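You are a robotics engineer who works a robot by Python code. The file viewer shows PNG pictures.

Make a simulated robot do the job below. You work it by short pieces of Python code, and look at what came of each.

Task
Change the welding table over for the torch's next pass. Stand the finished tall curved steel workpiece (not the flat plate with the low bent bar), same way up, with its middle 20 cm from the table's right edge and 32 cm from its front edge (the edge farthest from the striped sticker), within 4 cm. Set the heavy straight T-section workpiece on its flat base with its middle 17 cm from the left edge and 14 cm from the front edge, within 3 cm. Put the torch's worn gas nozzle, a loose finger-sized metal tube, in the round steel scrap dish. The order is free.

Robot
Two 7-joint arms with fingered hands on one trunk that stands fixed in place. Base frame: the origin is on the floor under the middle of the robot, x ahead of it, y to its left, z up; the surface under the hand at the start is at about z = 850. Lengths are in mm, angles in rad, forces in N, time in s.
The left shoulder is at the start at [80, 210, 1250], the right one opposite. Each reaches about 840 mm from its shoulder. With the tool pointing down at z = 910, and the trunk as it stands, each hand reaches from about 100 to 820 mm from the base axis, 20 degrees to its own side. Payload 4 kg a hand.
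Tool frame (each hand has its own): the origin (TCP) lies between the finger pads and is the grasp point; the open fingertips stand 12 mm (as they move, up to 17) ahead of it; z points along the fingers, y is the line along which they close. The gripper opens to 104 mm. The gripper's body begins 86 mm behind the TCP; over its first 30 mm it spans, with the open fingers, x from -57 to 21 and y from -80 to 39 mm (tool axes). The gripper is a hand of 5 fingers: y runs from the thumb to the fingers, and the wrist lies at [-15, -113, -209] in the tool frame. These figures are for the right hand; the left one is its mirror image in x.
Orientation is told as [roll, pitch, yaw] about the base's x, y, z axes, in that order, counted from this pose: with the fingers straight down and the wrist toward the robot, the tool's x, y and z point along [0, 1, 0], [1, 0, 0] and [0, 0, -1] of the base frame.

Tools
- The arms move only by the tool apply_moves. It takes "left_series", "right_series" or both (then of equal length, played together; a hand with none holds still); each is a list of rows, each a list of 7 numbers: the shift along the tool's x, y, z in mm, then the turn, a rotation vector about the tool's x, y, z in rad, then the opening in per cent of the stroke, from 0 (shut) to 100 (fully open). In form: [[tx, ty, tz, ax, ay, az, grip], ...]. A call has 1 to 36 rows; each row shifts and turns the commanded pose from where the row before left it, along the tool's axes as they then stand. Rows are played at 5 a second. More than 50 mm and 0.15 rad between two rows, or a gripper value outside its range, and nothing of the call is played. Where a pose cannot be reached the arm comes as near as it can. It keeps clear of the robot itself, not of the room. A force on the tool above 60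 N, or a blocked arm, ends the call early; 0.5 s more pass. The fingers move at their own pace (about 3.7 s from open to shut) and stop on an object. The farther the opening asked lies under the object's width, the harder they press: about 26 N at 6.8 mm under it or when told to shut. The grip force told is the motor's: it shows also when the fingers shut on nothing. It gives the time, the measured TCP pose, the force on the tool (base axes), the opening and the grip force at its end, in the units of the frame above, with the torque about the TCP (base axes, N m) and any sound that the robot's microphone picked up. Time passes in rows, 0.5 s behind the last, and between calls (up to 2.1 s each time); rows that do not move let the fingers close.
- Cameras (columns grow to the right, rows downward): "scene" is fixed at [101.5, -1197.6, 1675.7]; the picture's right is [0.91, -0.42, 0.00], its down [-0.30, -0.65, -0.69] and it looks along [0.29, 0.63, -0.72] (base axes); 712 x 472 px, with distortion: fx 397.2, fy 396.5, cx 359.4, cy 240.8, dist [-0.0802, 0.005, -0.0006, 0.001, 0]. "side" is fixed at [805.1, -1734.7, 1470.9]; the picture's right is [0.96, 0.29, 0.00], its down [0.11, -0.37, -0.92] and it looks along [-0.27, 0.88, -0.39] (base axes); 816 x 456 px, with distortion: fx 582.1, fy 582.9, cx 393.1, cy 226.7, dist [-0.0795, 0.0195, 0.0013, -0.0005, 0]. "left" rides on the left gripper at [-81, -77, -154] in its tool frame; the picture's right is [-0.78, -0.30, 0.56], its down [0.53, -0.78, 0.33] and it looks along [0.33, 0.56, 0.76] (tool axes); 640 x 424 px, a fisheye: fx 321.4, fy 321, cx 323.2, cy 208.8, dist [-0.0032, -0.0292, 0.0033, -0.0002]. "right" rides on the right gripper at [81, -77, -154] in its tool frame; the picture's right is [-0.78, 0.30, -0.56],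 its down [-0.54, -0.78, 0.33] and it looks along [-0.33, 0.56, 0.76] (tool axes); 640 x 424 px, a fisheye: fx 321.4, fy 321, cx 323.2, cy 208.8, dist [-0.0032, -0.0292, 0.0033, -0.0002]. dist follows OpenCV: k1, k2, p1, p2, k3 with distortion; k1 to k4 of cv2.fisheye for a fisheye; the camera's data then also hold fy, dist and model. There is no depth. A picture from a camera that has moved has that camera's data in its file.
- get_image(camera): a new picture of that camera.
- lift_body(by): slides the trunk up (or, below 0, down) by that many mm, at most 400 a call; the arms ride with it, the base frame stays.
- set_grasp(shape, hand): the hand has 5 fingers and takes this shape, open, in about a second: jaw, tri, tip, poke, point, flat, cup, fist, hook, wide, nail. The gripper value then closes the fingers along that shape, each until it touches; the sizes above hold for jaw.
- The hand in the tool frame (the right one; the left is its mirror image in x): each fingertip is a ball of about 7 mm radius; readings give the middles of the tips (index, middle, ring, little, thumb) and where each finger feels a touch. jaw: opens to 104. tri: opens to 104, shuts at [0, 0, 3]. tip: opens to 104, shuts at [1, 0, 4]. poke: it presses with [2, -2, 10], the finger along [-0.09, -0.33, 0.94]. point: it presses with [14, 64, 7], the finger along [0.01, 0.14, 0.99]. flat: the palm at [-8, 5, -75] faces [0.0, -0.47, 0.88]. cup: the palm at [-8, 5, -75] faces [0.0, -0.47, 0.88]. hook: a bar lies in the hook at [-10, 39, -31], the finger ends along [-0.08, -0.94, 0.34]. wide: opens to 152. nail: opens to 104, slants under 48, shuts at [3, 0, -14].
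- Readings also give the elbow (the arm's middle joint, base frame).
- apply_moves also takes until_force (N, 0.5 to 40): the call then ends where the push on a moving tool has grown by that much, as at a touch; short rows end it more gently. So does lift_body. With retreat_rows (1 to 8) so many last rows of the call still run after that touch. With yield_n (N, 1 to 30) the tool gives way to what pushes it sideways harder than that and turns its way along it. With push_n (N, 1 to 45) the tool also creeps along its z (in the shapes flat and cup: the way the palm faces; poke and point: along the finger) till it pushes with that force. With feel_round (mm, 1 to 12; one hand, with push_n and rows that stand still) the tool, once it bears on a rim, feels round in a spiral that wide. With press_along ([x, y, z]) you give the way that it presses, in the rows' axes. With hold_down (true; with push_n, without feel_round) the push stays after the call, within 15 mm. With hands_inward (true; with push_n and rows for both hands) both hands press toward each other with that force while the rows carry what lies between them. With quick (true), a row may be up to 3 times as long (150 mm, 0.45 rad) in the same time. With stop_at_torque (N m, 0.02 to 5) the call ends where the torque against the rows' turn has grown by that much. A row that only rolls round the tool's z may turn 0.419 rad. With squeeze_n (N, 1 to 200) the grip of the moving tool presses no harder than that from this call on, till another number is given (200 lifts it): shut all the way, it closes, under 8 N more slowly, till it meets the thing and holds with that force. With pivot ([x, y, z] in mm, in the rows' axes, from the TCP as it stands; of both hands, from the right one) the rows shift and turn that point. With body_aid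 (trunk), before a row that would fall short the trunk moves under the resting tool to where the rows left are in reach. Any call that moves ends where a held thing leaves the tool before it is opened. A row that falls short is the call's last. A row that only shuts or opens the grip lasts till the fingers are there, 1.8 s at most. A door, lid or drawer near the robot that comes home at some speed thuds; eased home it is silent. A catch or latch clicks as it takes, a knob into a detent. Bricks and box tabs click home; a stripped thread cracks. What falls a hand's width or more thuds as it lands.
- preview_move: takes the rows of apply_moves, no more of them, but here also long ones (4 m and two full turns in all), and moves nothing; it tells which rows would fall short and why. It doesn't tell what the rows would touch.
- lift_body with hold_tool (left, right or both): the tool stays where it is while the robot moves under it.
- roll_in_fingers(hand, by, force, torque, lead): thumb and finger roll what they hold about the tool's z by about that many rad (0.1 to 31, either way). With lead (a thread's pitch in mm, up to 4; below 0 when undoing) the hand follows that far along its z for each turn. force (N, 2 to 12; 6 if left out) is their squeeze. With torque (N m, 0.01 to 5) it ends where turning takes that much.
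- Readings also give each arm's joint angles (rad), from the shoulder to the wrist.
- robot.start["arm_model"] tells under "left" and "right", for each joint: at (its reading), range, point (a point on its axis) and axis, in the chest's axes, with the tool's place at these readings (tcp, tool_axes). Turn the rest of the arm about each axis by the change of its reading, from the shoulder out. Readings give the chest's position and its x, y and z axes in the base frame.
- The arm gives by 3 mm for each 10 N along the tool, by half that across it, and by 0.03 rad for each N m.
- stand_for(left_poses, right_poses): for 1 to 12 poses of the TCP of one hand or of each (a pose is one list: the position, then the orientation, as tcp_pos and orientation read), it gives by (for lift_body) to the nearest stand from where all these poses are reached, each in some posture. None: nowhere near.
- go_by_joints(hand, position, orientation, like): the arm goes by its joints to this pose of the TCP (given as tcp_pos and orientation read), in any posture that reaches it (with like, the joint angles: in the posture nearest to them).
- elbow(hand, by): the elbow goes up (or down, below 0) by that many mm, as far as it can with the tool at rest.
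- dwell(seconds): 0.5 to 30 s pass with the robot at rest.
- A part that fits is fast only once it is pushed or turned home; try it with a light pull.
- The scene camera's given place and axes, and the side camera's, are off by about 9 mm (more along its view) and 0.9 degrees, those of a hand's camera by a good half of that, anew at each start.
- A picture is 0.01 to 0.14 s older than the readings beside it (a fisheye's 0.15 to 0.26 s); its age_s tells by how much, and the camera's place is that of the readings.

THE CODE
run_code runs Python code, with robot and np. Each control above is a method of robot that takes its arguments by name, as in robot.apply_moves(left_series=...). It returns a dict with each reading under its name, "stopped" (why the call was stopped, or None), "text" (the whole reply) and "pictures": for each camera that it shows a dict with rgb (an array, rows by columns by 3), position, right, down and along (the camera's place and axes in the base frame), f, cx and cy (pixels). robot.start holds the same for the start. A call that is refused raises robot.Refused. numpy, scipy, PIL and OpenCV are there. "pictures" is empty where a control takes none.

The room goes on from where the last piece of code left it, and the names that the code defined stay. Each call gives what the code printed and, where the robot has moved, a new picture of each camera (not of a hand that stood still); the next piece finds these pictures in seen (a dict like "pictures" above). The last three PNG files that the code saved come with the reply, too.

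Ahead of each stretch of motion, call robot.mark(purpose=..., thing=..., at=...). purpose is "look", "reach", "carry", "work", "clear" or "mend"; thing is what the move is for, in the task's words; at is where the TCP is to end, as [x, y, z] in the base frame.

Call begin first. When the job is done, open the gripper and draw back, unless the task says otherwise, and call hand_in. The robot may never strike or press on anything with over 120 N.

Request:
begin()

```text
The code runs in /workdir/runs/start0.
time: 0.0
left_tcp_pos: [538.9, -85.0, 1207.2]
left_orientation: [0.003, 0.002, 0.0]
left_wrist_force: [-0.4, 0.5, 0.5]
left_torque: [0.03, -0.03, -0.04]
left_gripper_width: 103.6
left_grip_force: 0.0
left_shape: jaw
left_fingertips: [[-5.5, 58.3, 3.1], [11.2, 58.9, 4.0], [28.4, 60.5, 0.8], [43.2, 56.7, -18.4], [0.7, -58.9, 1.4]]
left_joint angles: [-0.274, 1.484, -0.712, 1.203, 0.405, -1.974, 0.867]
left_elbow: [369.3, 142.7, 1208.0]
right_tcp_pos: [90.4, -687.8, 1103.1]
right_orientation: [0.004, 0.003, -0.001]
right_wrist_force: [-0.6, -1.2, 0.0]
right_torque: [0.03, -0.02, -0.05]
right_gripper_width: 103.8
right_grip_force: 0.0
right_shape: jaw
right_fingertips: [[6.3, 57.4, 3.7], [-10.6, 58.6, 4.1], [-27.7, 58.8, -0.4], [-43.1, 57.3, -18.6], [0.4, -58.6, 1.4]]
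right_joint angles: [1.279, 1.819, 1.758, 1.016, 1.784, 1.946, 0.969]
right_elbow: [181.6, -482.2, 1325.5]
trunk travel left (down, up): [-625.0, 215.0]
chest position: [2.4, -2.9, 1249.4]
chest axes: [[1.0, 0.0002, -0.002], [-0.0002, 1.0, 0.0022], [0.002, -0.0022, 1.0]]
at 0 s; pictures: scene, right, left, side
```

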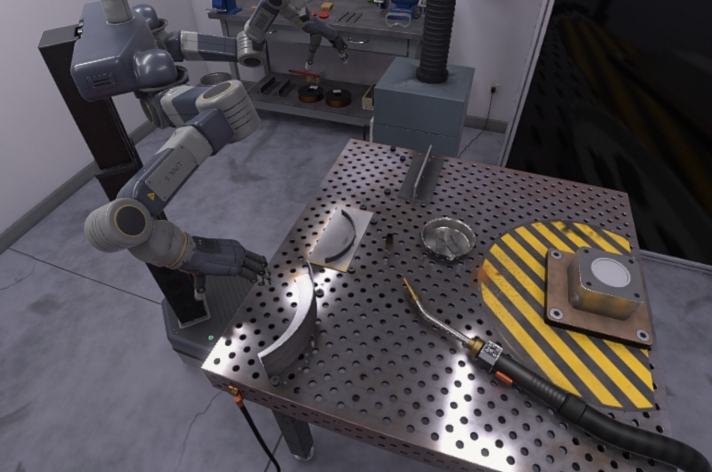

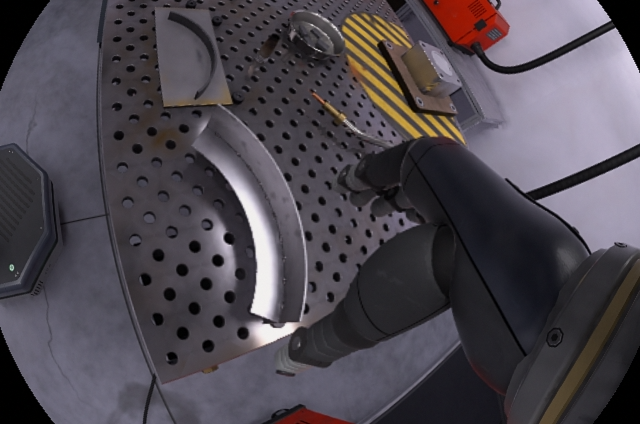

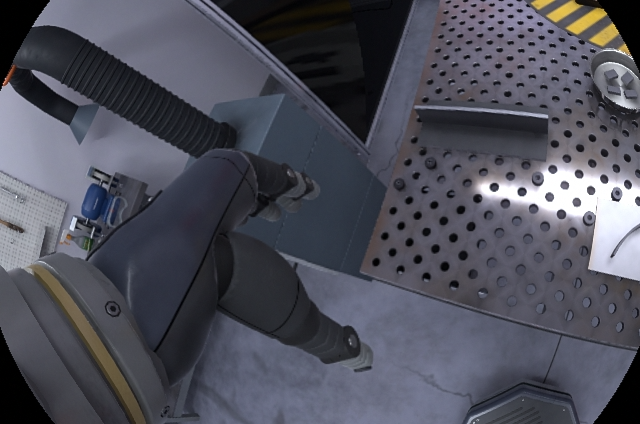

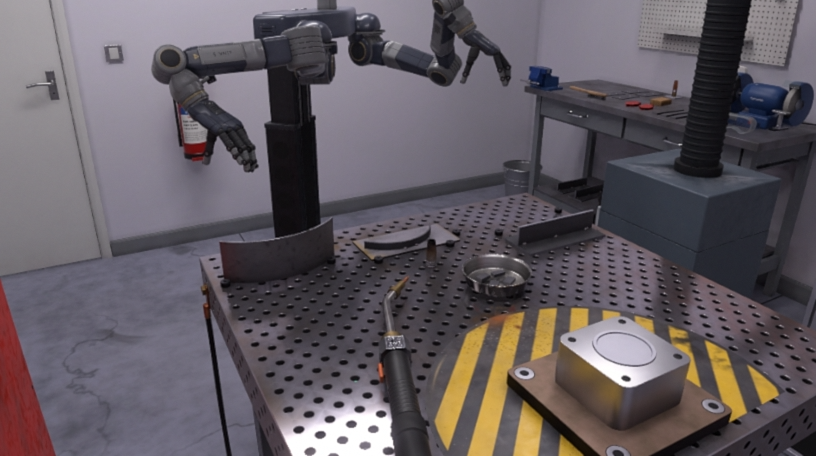

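```python
import cv2, json
from PIL import Image
S=robot.start
print(S.keys())
P0=S['pictures']
for k,v in P0.items():
    print(k,{a:(b if a!='rgb' else b.shape) for a,b in v.items()})
    Image.fromarray(v['rgb']).save(f's_{k}.png')
print(S['arm_model'])
def crop(p,x0,y0,x1,y1,s,name):
    im=Image.fromarray(p['rgb']).crop((x0,y0,x1,y1)).resize((int((x1-x0)*s),int((y1-y0)*s)),Image.BICUBIC); im.save(name)
crop(P0['scene'],180,120,712,472,3,'a.png')
crop(P0['side'],180,170,816,456,2.5,'b.png')
```

```text
dict_keys(['stopped', 'text', 'time', 'left_tcp_pos', 'left_orientation', 'left_wrist_force', 'left_torque', 'left_gripper_width', 'left_grip_force', 'left_shape', 'left_fingertips', 'left_joint angles', 'left_elbow', 'right_tcp_pos', 'right_orientation', 'right_wrist_force', 'right_torque', 'right_gripper_width', 'right_grip_force', 'right_shape', 'right_fingertips', 'right_joint angles', 'right_elbow', 'trunk travel left (down, up)', 'chest position', 'chest axes', 'pictures', 'arm_model'])
scene {'position': array([  101.5, -1197.6,  1675.7]), 'right': array([ 0.9077, -0.4196,  0.    ]), 'down': array([-0.3024, -0.6541, -0.6933]), 'along': array([ 0.2909,  0.6293, -0.7207]), 'f': 397.2, 'cx': 359.4, 'cy': 240.8, 'fy': 396.5, 'dist': array([-0.0802,  0.005 , -0.0006,  0.001 ,  0.    ]), 'model': 'radial', 'age_s': 0.078, 'rgb': (472, 712, 3)}
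right {'position': array([  14. , -606.8, 1257.5]), 'right': array([ 0.2969, -0.7761,  0.5563]), 'down': array([-0.7763, -0.5355, -0.3325]), 'along': array([ 0.5559, -0.3332, -0.7616]), 'f': 321.4, 'cx': 323.2, 'cy': 208.8, 'fy': 321.0, 'dist': array([-0.0032, -0.0292,  0.0033, -0.0002]), 'model': 'fisheye', 'age_s': 0.223, 'rgb': (424, 640, 3)}
left {'position': array([ 463.6, -167.6, 1360.2]), 'right': array([-0.2965, -0.7748, -0.5583]), 'down': array([-0.7771,  0.5355, -0.3306]), 'along': array([ 0.5551,  0.3358, -0.761 ]), 'f': 321.4, 'cx': 323.2, 'cy': 208.8, 'fy': 321.0, 'dist': array([-0.0032, -0.0292,  0.0033, -0.0002]), 'model': 'fisheye', 'age_s': 0.203, 'rgb': (424, 640, 3)}
side {'position': array([  805.1, -1734.7,  1470.9]), 'right': array([0.9555, 0.295 , 0.    ]), 'down': array([ 0.1146, -0.3712, -0.9214]), 'along': array([-0.2718,  0.8804, -0.3885]), 'f': 582.1, 'cx': 393.1, 'cy': 226.7, 'fy': 582.9, 'dist': array([-0.0795,  0.0195,  0.0013, -0.0005,  0.    ]), 'model': 'radial', 'age_s': 0.091, 'rgb': (456, 816, 3)}
{'left': {'at': [-0.27437, 1.48266, -0.71227, 1.20306, 0.40561, -1.97309, 0.86743], 'range': [[-1.8675, 1.8675], [-1.15192, 2.16421], [-2.56563, 2.56563], [0.03491, 2.56563], [-2.86234, 2.86234], [-2.00713, 2.00713], [-3.00197, 3.00197]], 'point': [[77.3, 212.9, 69.8], [77.4, 212.7, -0.2], [163.8, 188.4, -7.9], [367.4, 144.6, -40.9], [371.6, 77.9, 30.8], [420.1, -64.8, 168.3], [462.4, -65.0, 112.5]], 'axis': [[-0.002, 0.0022, 1.0], [-0.271, -0.9626, 0.0016], [-0.959, 0.2702, 0.0854], [-0.2592, -0.7144, -0.65], [-0.238, 0.6994, -0.6739], [-0.6075, -0.6486, -0.4587], [-0.6042, 0.0024, 0.7968]], 'slides': [False, False, False, False, False, False, False], 'tcp': [534.2, -80.5, -40.6], 'tool_axes': [[-0.0004, 1.0, -0.0033], [1.0, 0.0004, 0.003],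 [0.003, -0.0032, -1.0]]}, 'right': {'at': [1.2788, 1.81846, 1.75755, 1.01596, 1.78303, 1.94674, 0.96779], 'range': [[-1.8675, 1.8675], [-1.15192, 2.16421], [-2.56563, 2.56563], [0.03491, 2.56563], [-2.86234, 2.86234], [-2.00713, 2.00713], [-3.00197, 3.00197]], 'point': [[77.3, -207.1, 70.7], [77.4, -207.3, 0.7], [102.5, -290.8, 23.0], [179.6, -479.1, 78.7], [103.5, -540.3, 70.3], [-27.4, -696.7, 65.5], [14.8, -696.9, 9.7]], 'axis': [[0.002, -0.0022, -1.0], [-0.9577, -0.2879, -0.0013], [0.2786, -0.9279, 0.2478], [0.2491, -0.1794, -0.9517], [-0.6417, -0.7666, -0.0234], [0.6567, -0.5649, 0.4996], [0.6042, -0.0024, -0.7968]], 'slides': [False, False, False, False, False, False, False], 'tcp': [86.6, -682.4, -143.4], 'tool_axes': [[-0.0007, 1.0, -0.0035], [1.0, 0.0007, 0.003], [0.003, -0.0035, -1.0]]}}
at 0 s; pictures: s_side.png, a.png, b.png
```

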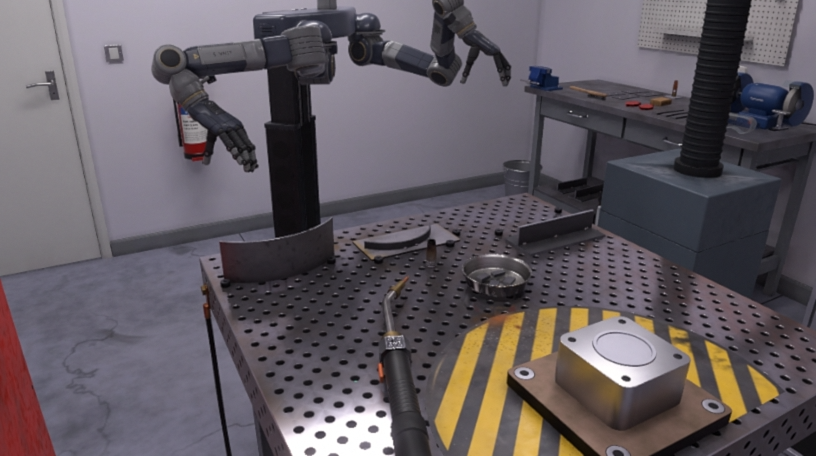

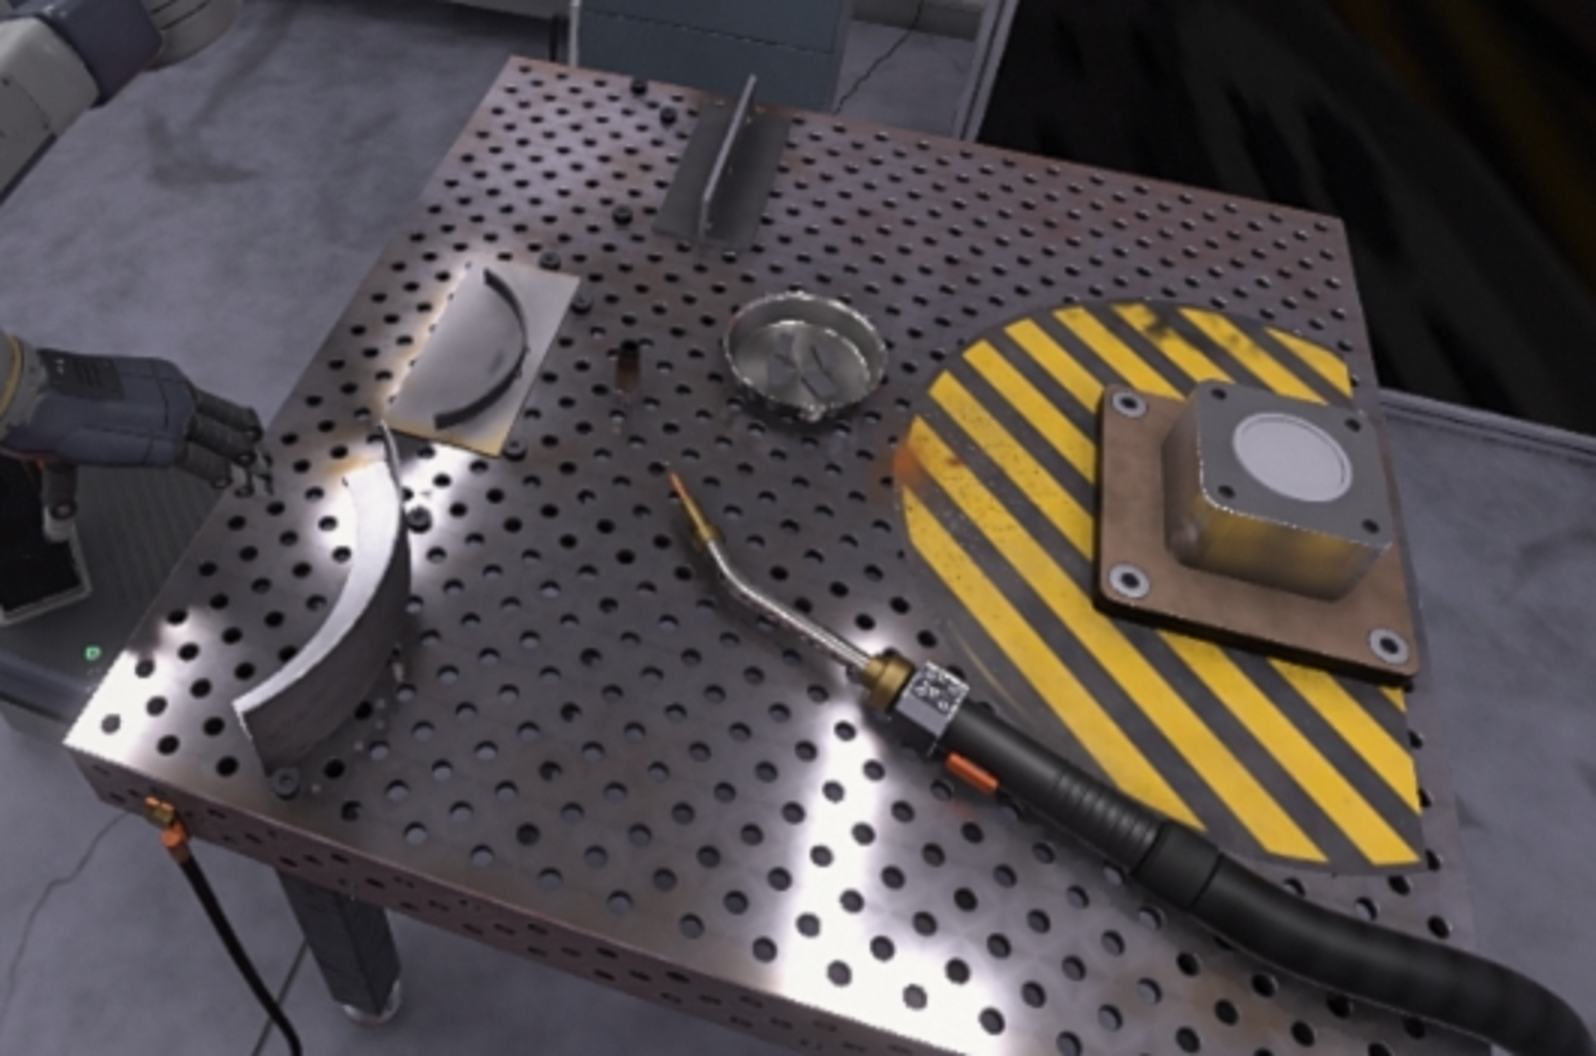

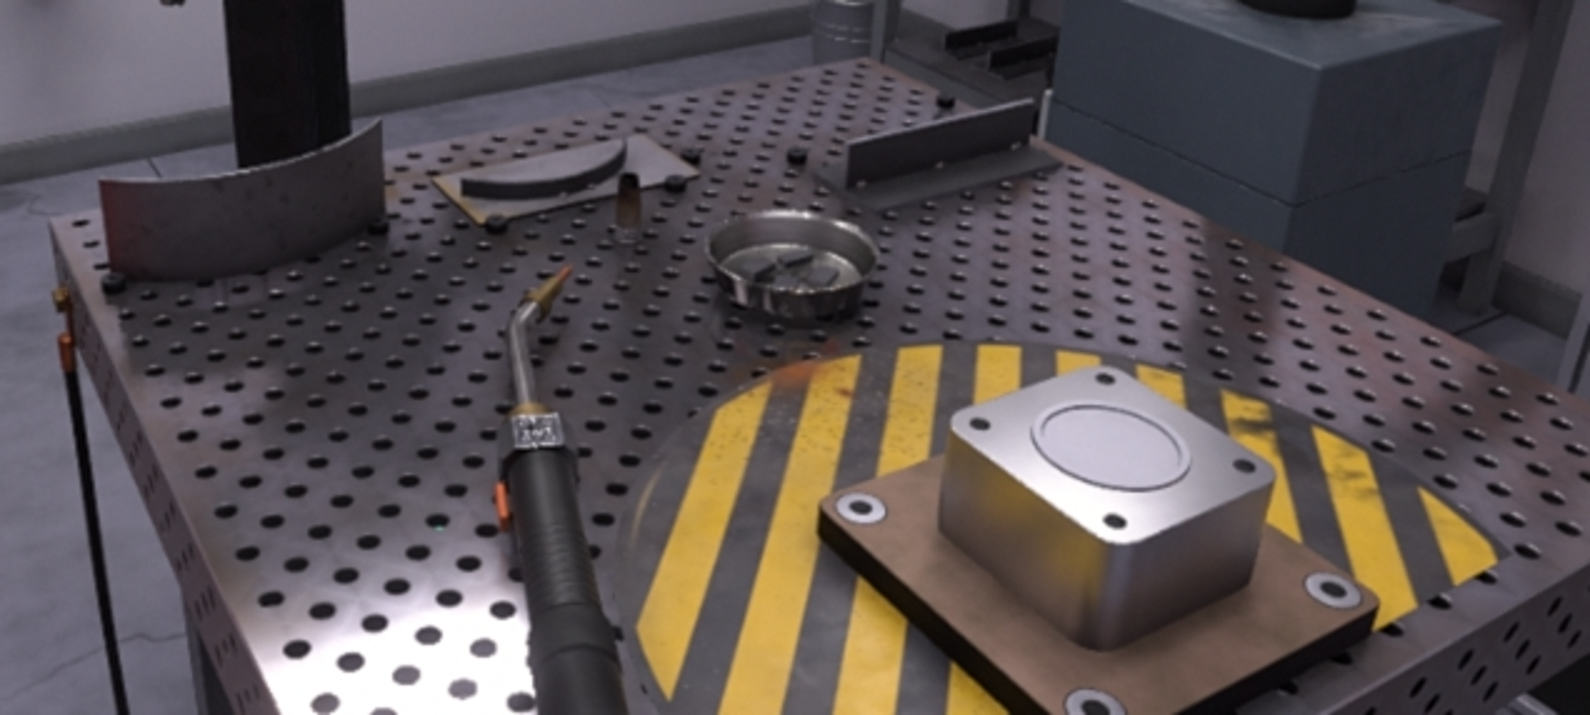

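```python
def Kof(p): return np.array([[p['f'],0,p['cx']],[0,p['fy'],p['cy']],[0,0,1.]])
def Rof(p): return np.array([p['right'],p['down'],p['along']],float)
def ray(p,uv):
    uv=np.array(uv,float).reshape(-1,1,2)
    if p['model']=='fisheye': n=cv2.fisheye.undistortPoints(uv,Kof(p),np.array(p['dist'],float))
    else: n=cv2.undistortPointsIter(uv,Kof(p),np.array(p['dist'],float),None,None,(3,100,1e-9))
    n=n.reshape(-1,2); d=np.c_[n,np.ones(len(n))]@Rof(p)
    return d/np.linalg.norm(d,axis=1,keepdims=True)
def onz(p,uv,z=850):
    d=ray(p,uv); t=(z-p['position'][2])/d[:,2]
    return np.squeeze(p['position']+d*t[:,None])
def proj(p,X):
    X=np.array(X,float).reshape(-1,3); c=(X-p['position'])@Rof(p).T
    D=np.array(p['dist'],float)
    if p['model']=='fisheye':
        r=np.hypot(c[:,0],c[:,1])+1e-12; th=np.arctan2(r,c[:,2]); td=th*(1+D[0]*th**2+D[1]*th**4+D[2]*th**6+D[3]*th**8)
        x=c[:,0]/r*td; y=c[:,1]/r*td
    else:
        x0=c[:,0]/c[:,2]; y0=c[:,1]/c[:,2]; r2=x0**2+y0**2; k=1+D[0]*r2+D[1]*r2**2+D[4]*r2**3
        x=x0*k+2*D[2]*x0*y0+D[3]*(r2+2*x0**2); y=y0*k+D[2]*(r2+2*y0**2)+2*D[3]*x0*y0
    return np.c_[p['f']*x+p['cx'],p['fy']*y+p['cy']]
def tri(obs):
    A=np.zeros((3,3));b=np.zeros(3)
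    for p,uv in obs:
        d=ray(p,uv)[0];M=np.eye(3)-np.outer(d,d);A+=M;b+=M@p['position']
    X=np.linalg.solve(A,b)
    return X,[np.round(proj(p,X)[0]-uv,1) for p,uv in obs]
np.set_printoptions(precision=3,suppress=True)
sc,sd,cl,cr=[P0[k] for k in ['scene','side','left','right']]
print('FR',onz(sc,(180+64/3,120+742/3)),onz(sd,(180+50/2.5,170+219/2.5)),onz(cr,(162,383)))
print('FL',onz(sc,(180+512/3,120+56/3)),onz(sd,(180+869/2.5,170+57/2.5)),onz(cl,(361,271)))
print('BL',onz(sc,(180+1341/3,120+217/3)))
def ortho(p,x0,x1,y0,y1,s=1.0,z=850):
    xs=np.arange(x1,x0,-1/s); ys=np.arange(y1,y0,-1/s)
    X,Y=np.meshgrid(xs,ys,indexing='ij')
    uv=proj(p,np.c_[X.ravel(),Y.ravel(),np.full(X.size,z)]).reshape(X.shape+(2,)).astype(np.float32)
    return cv2.remap(p['rgb'],uv[...,0],uv[...,1],cv2.INTER_CUBIC)
Image.fromarray(ortho(sc,-100,1500,-1400,300,0.7)).save('a.png')
crop(cl,340,0,640,424,3,'b.png')
crop(cr,80,0,480,424,3,'c.png')
```

```text
FR [ -53.462 -686.268  850.   ] [ -25.312 -653.648  850.   ] [ -34.197 -670.704  850.   ]
FL [634.034  34.995 850.   ] [700.031  66.54  850.   ] [672.908  31.597 850.   ]
BL [1359.571 -651.397  850.   ]
at 0 s; pictures: a.png, b.png, c.png
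```

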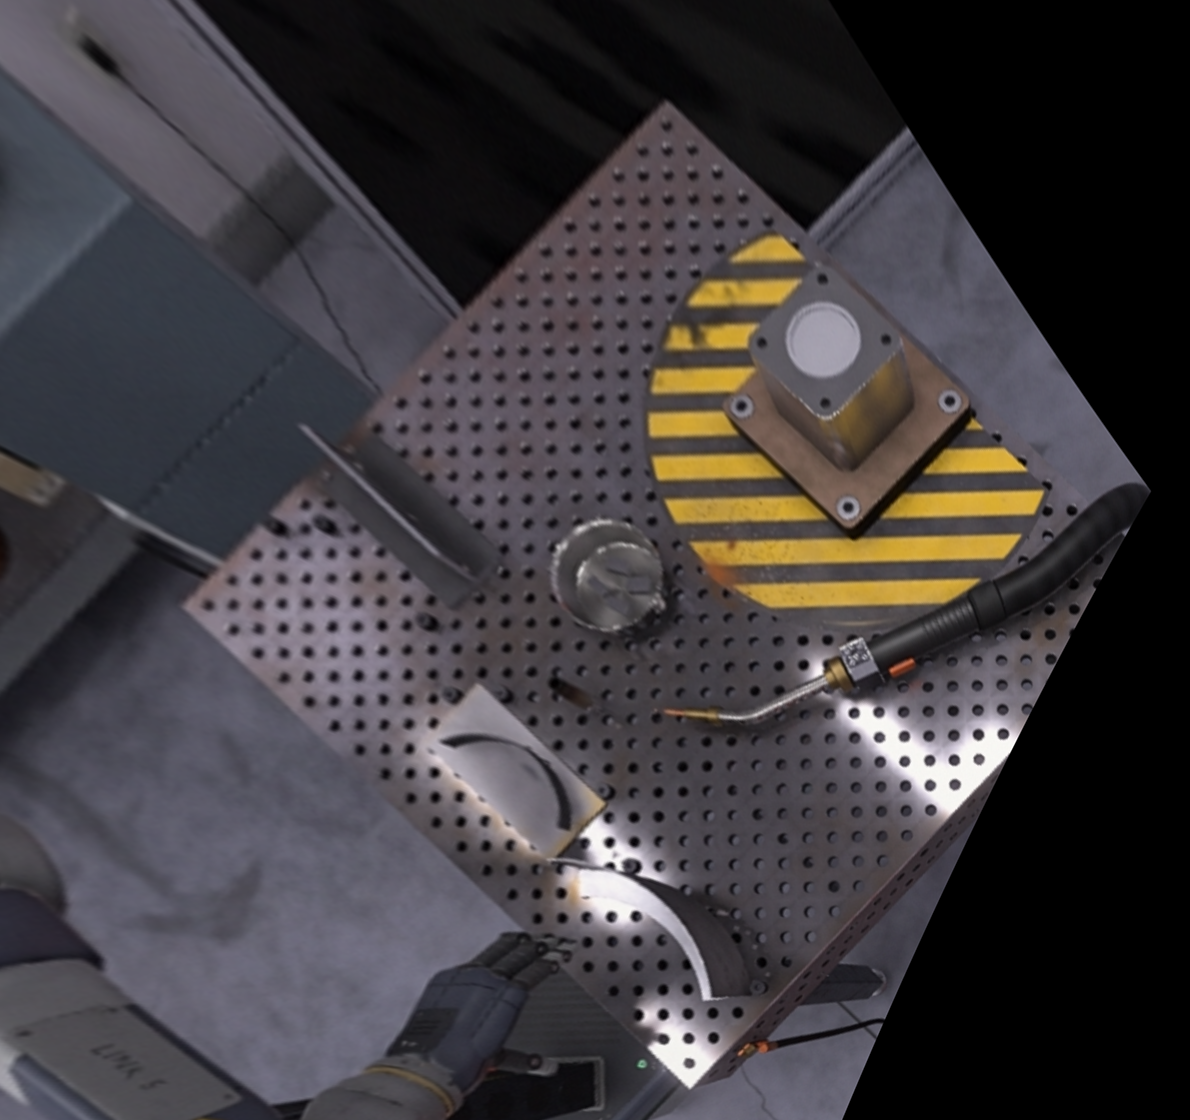

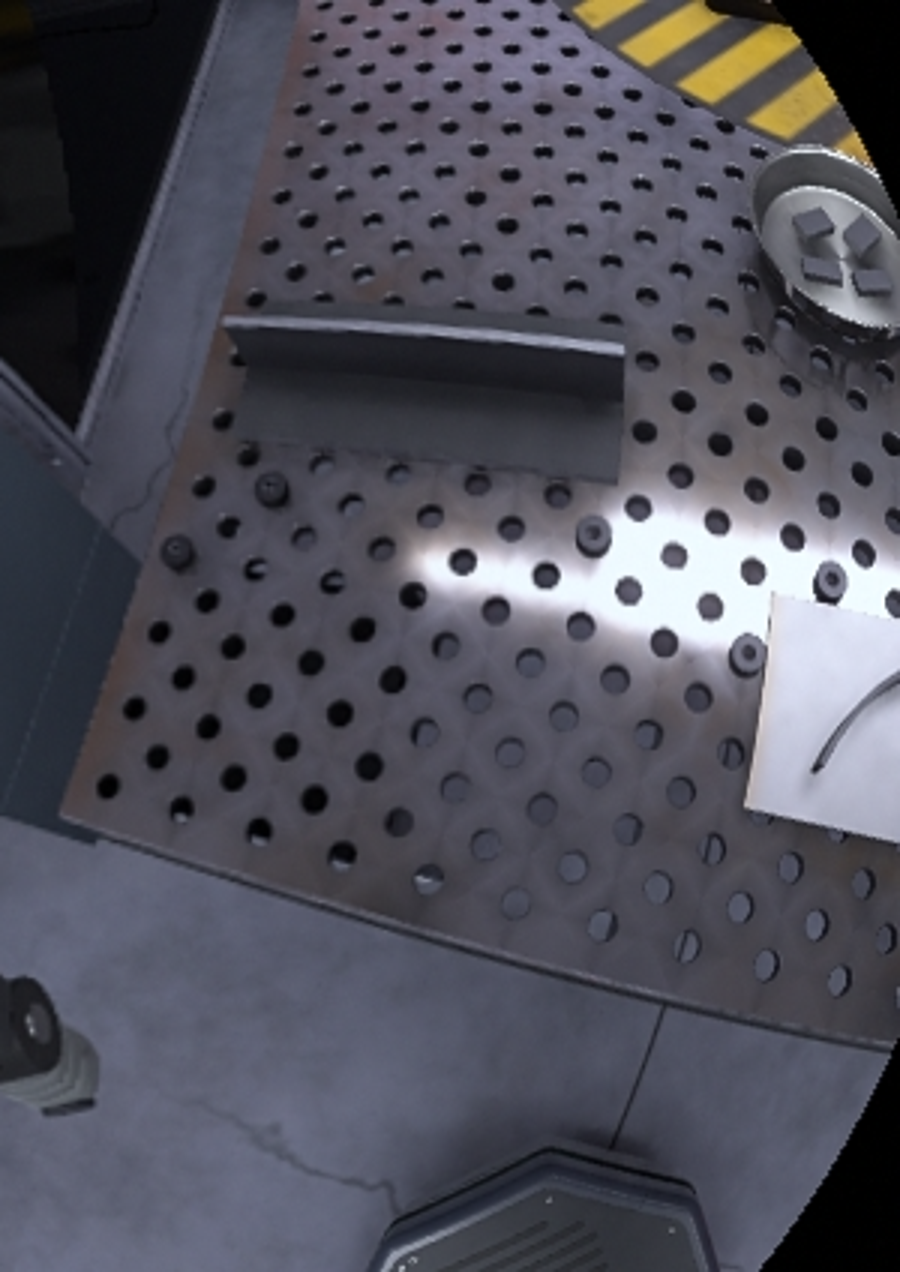

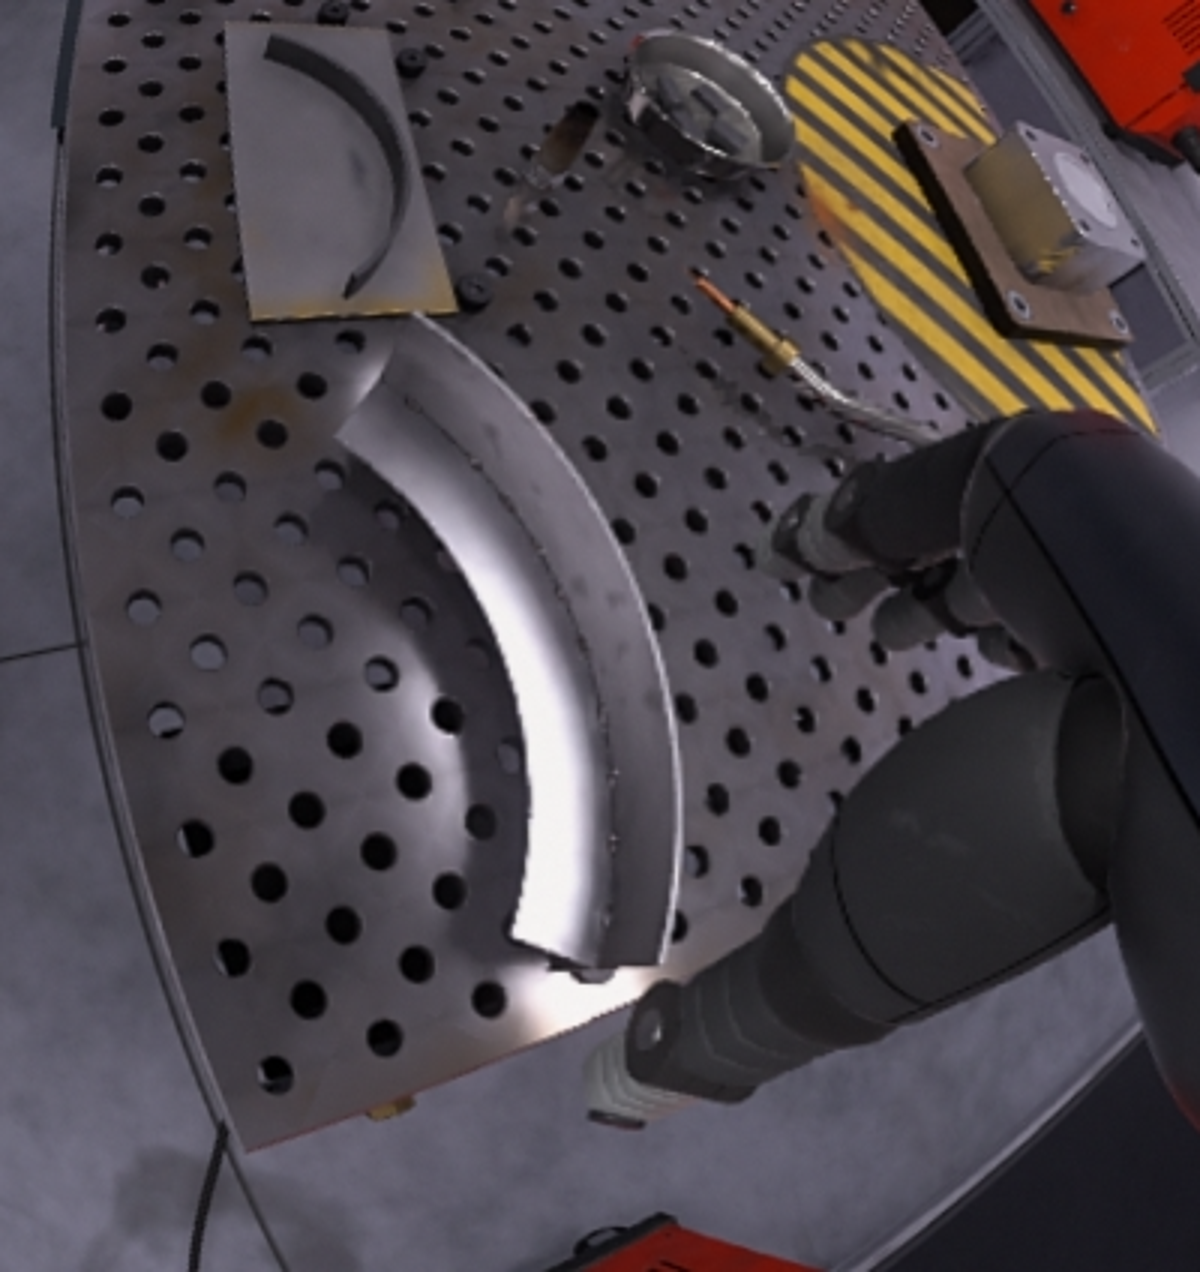

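```python
from scipy.spatial.transform import Rotation as Rot
from scipy.optimize import least_squares
from PIL import ImageDraw
TB=dict(o=np.array([673.,34,850]),a=np.radians(-135.2))
def RT(): return Rot.from_euler('z',TB['a']).as_matrix()
def t2b(X): return np.array(X,float)@RT().T+TB['o']
def b2t(X): return (np.array(X,float)-TB['o'])@RT()
def orthoT(p,u0,u1,v0,v1,s=1.0,h=0,grid=False):
    us=np.arange(u0,u1,1/s); vs=np.arange(v1,v0,-1/s)
    U,V=np.meshgrid(us,vs)
    uv=proj(p,t2b(np.c_[U.ravel(),V.ravel(),np.full(U.size,h)])).reshape(U.shape+(2,)).astype(np.float32)
    im=cv2.remap(p['rgb'],uv[...,0],uv[...,1],cv2.INTER_CUBIC)
    if grid:
        for g in G:
            cv2.circle(im,(int(round((g[0]-u0)*s)),int(round((v1-g[1])*s))),1,(0,255,0),-1)
        cv2.rectangle(im,(int(-u0*s),int(v1*s)),(int((1000-u0)*s),int((v1-1000)*s)),(255,0,0),1)
    return im
G=np.array([(25+50*i,25+50*j) for i in range(20) for j in range(20)]+[(50+50*i,50+50*j) for i in range(19) for j in range(19)],float)
Image.fromarray(orthoT(cl,-50,650,-50,650,1.5,grid=True)).save('a.png')
Image.fromarray(orthoT(cr,350,1050,-50,650,1.5,grid=True)).save('b.png')
Image.fromarray(orthoT(sd,-50,1050,-50,1050,1,grid=True)).save('c.png')
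```

```text
at 0 s; pictures: a.png, b.png, c.png
```

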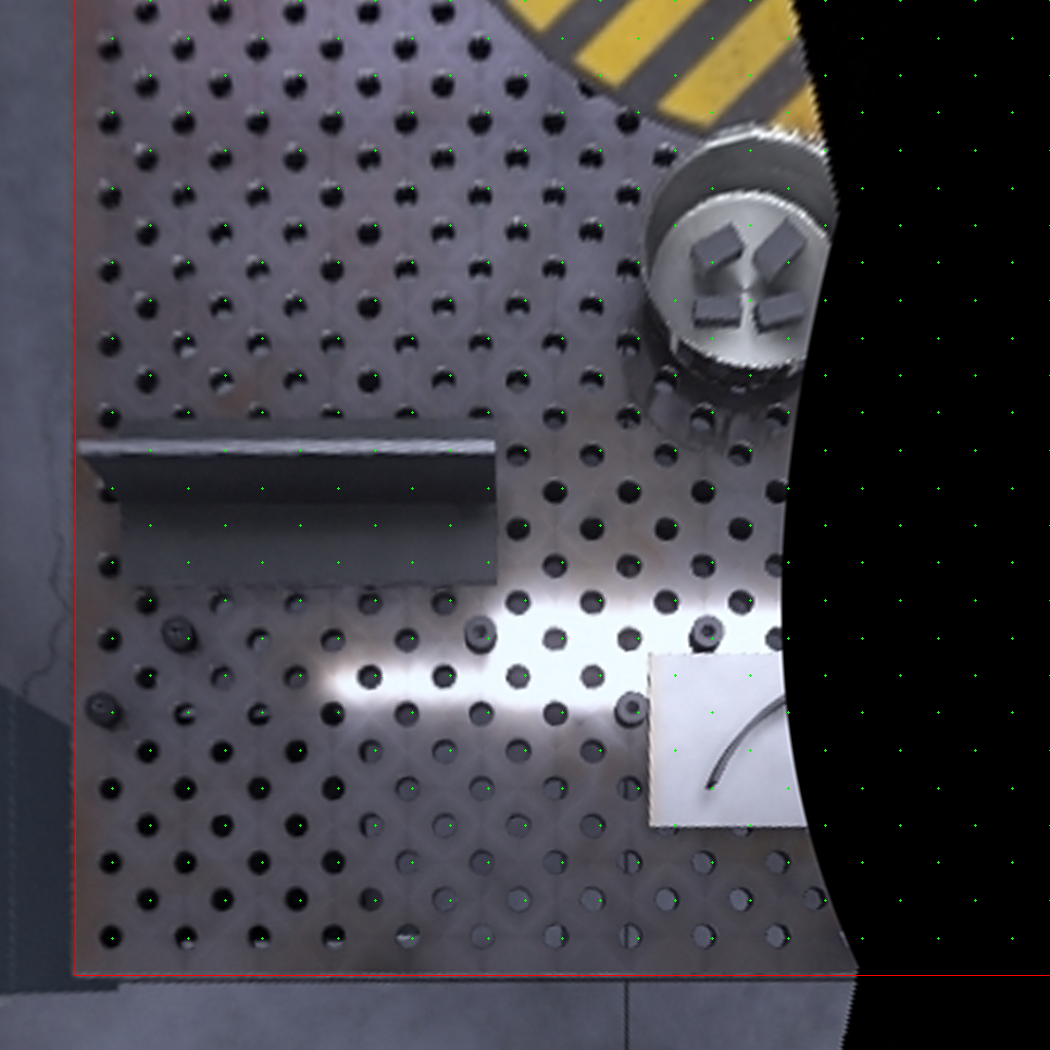

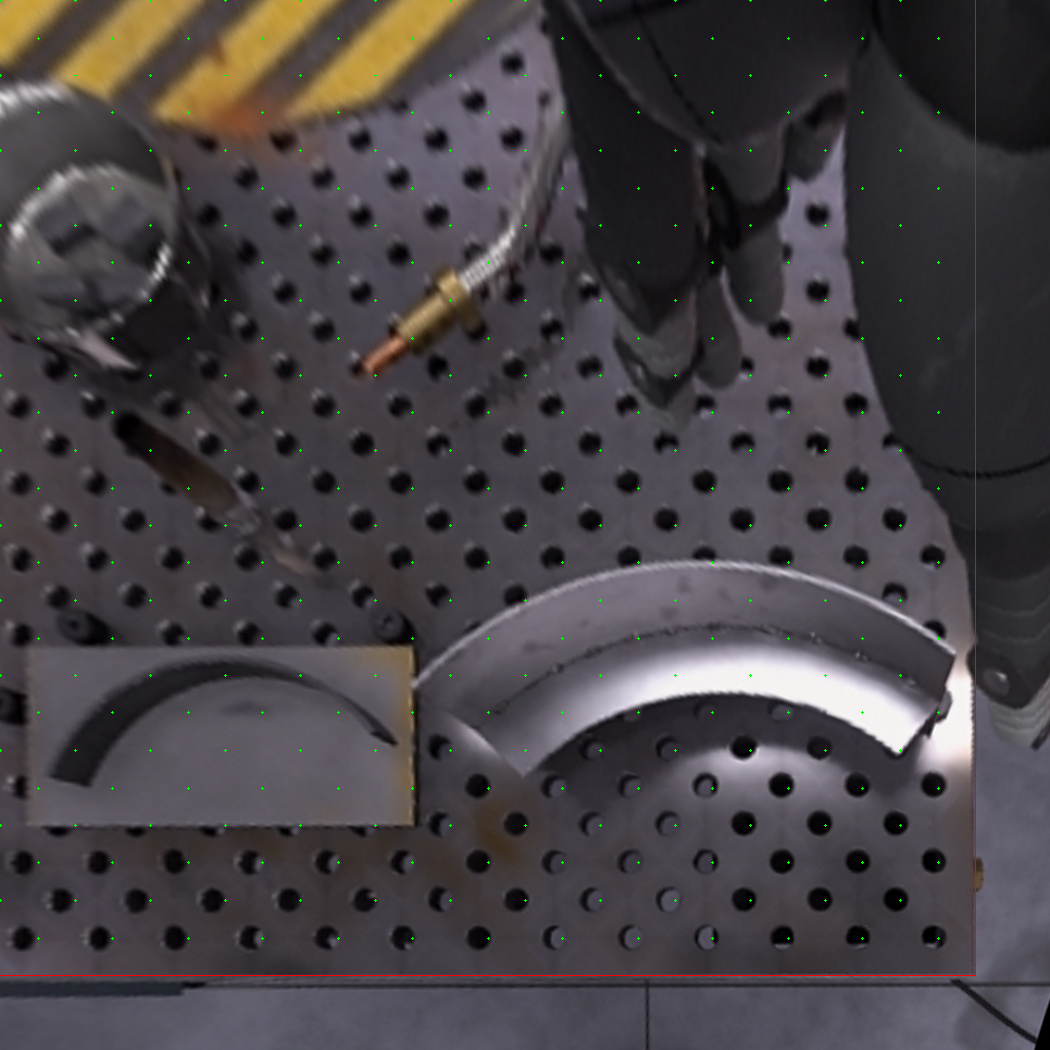

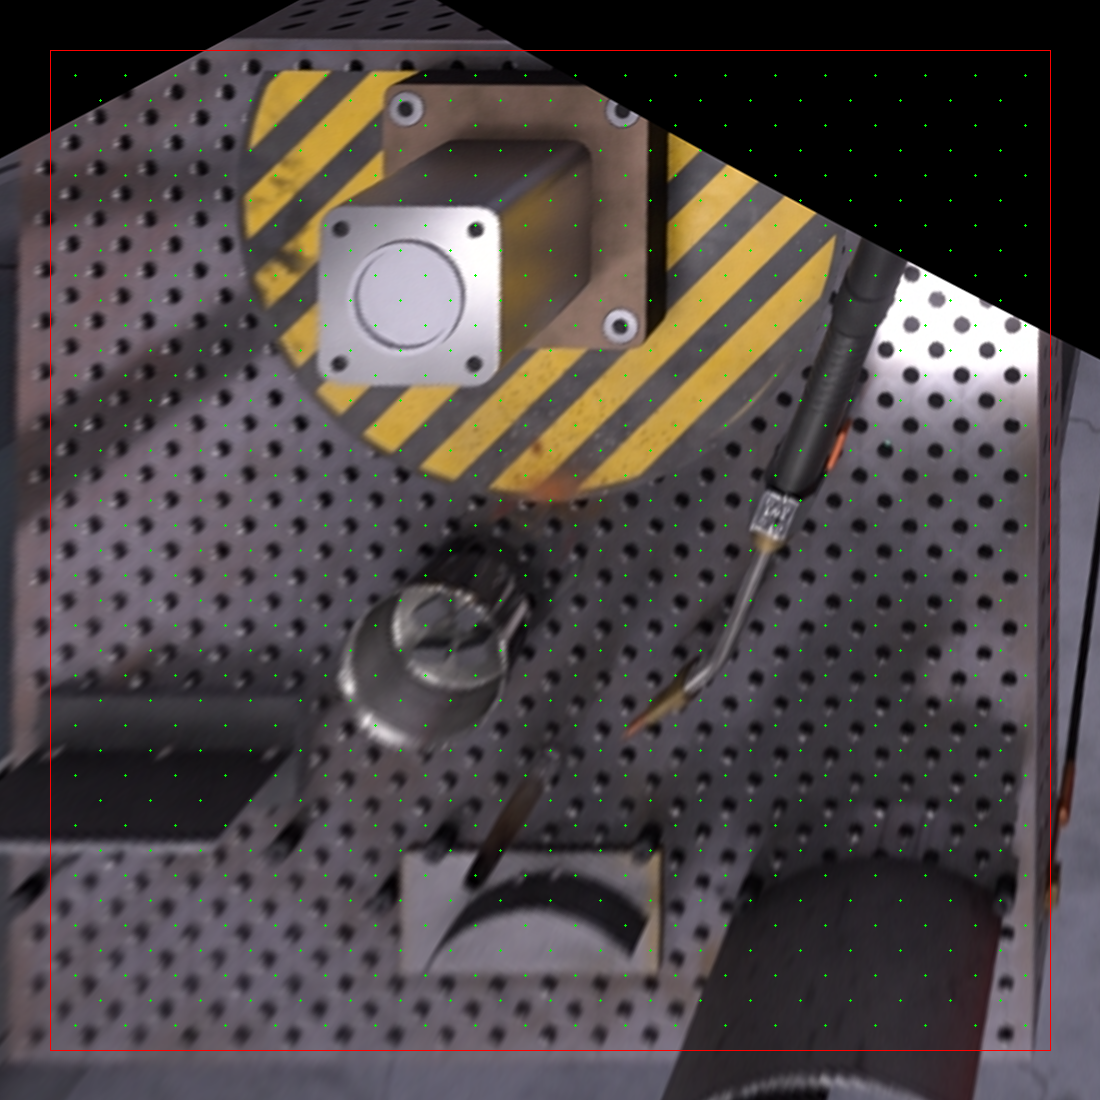

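```python
from scipy import ndimage as ndi
from scipy.spatial import cKDTree
GT=cKDTree(G)
def adj(p,x):
    q=dict(p); R=Rot.from_rotvec(x[3:6]).as_matrix()
    q['position']=p['position']+x[:3]
    for k in ['right','down','along']: q[k]=R@p[k]
    return q
def blobs(p,box,maxd=1e9):
    u0,u1,v0,v1=box
    im=orthoT(p,u0,u1,v0,v1,1.0).astype(float).mean(2)
    L=np.log(im+12)
    d=ndi.gaussian_filter(L,11)-ndi.gaussian_filter(L,4.5)
    m=(d==ndi.maximum_filter(d,19))&(d>0.22)&(ndi.minimum_filter(ndi.maximum_filter(im,15),45)>10)
    r,c=np.nonzero(m)
    T=np.c_[u0+c,v1-r].astype(float)
    B=t2b(np.c_[T,np.zeros(len(T))])
    k=np.linalg.norm(B-p['position'],axis=1)<maxd
    return proj(p,B[k])
def calib(p,box,init=None,maxd=1e9,verbose=True):
    x=np.zeros(6)
    if init:
        Xs=t2b([list(a)+[0] for a,b in init]); uv=np.array([b for a,b in init])
        x=least_squares(lambda x:np.r_[(proj(adj(p,x),Xs)-uv).ravel(),x[:3]/9,x[3:]/0.012],x).x
    for thr in [8,6,4,3.5]:
        q=adj(p,x); uv=blobs(q,box,maxd); T=b2t(onz(q,uv,TB['o'][2]))[:,:2]
        d,i=GT.query(T); k=d<thr
        Xs=t2b(np.c_[G[i[k]],np.zeros(k.sum())]); u=uv[k]
        r=least_squares(lambda x:np.r_[(proj(adj(p,x),Xs)-u).ravel(),x[:3]/20,x[3:]/0.03],x,loss='soft_l1',f_scale=0.5); x=r.x
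    if verbose: print(k.sum(),len(k),'rms',np.sqrt(np.mean(r.fun[:-6]**2)),x[:3],np.degrees(x[3:]))
    return adj(p,x),x
Cl,xl=calib(cl,(0,520,0,700))
Cr,xr=calib(cr,(400,1000,0,600))
Csc,xsc=calib(sc,(0,1000,0,1000),[((1000,0),(180+64/3-.33,120+742/3-.33)),((0,0),(180+512/3-.33,120+56/3-.33)),((0,1000),(180+1341/3-.33,120+217/3-.33))])
Csd,xsd=calib(sd,(0,1000,0,1000),[((1000,0),(180+50/2.5,170+219/2.5)),((0,0),(180+869/2.5,170+57/2.5)),((975,675),proj(sd,t2b([963,675,0]))[0]),((175,975),proj(sd,t2b([152,983,0]))[0])])
Image.fromarray(orthoT(Csc,-50,1050,-50,1050,1,grid=True)).save('a.png')
Image.fromarray(orthoT(Csd,-50,1050,-50,1050,1,grid=True)).save('b.png')
Image.fromarray(np.hstack([orthoT(Cl,-50,450,-50,650,1.4,grid=True),orthoT(Cr,450,1050,-50,650,1.4,grid=True)])).save('c.png')
```

```text
165 189 rms 0.4324975315460769 [-7.129 -0.661  3.649] [-0.11  -0.345 -0.16 ]
153 206 rms 0.48289135420833684 [-2.925 -2.283 -4.495] [ 0.038  0.021 -0.209]
427 500 rms 0.31134117995057226 [-1.093  8.995 -1.556] [ 0.068 -0.237 -1.655]
400 455 rms 0.2701494147400116 [-5.632  1.658 -1.738] [-0.3    0.111  0.511]
at 0 s; pictures: a.png, b.png, c.png
```

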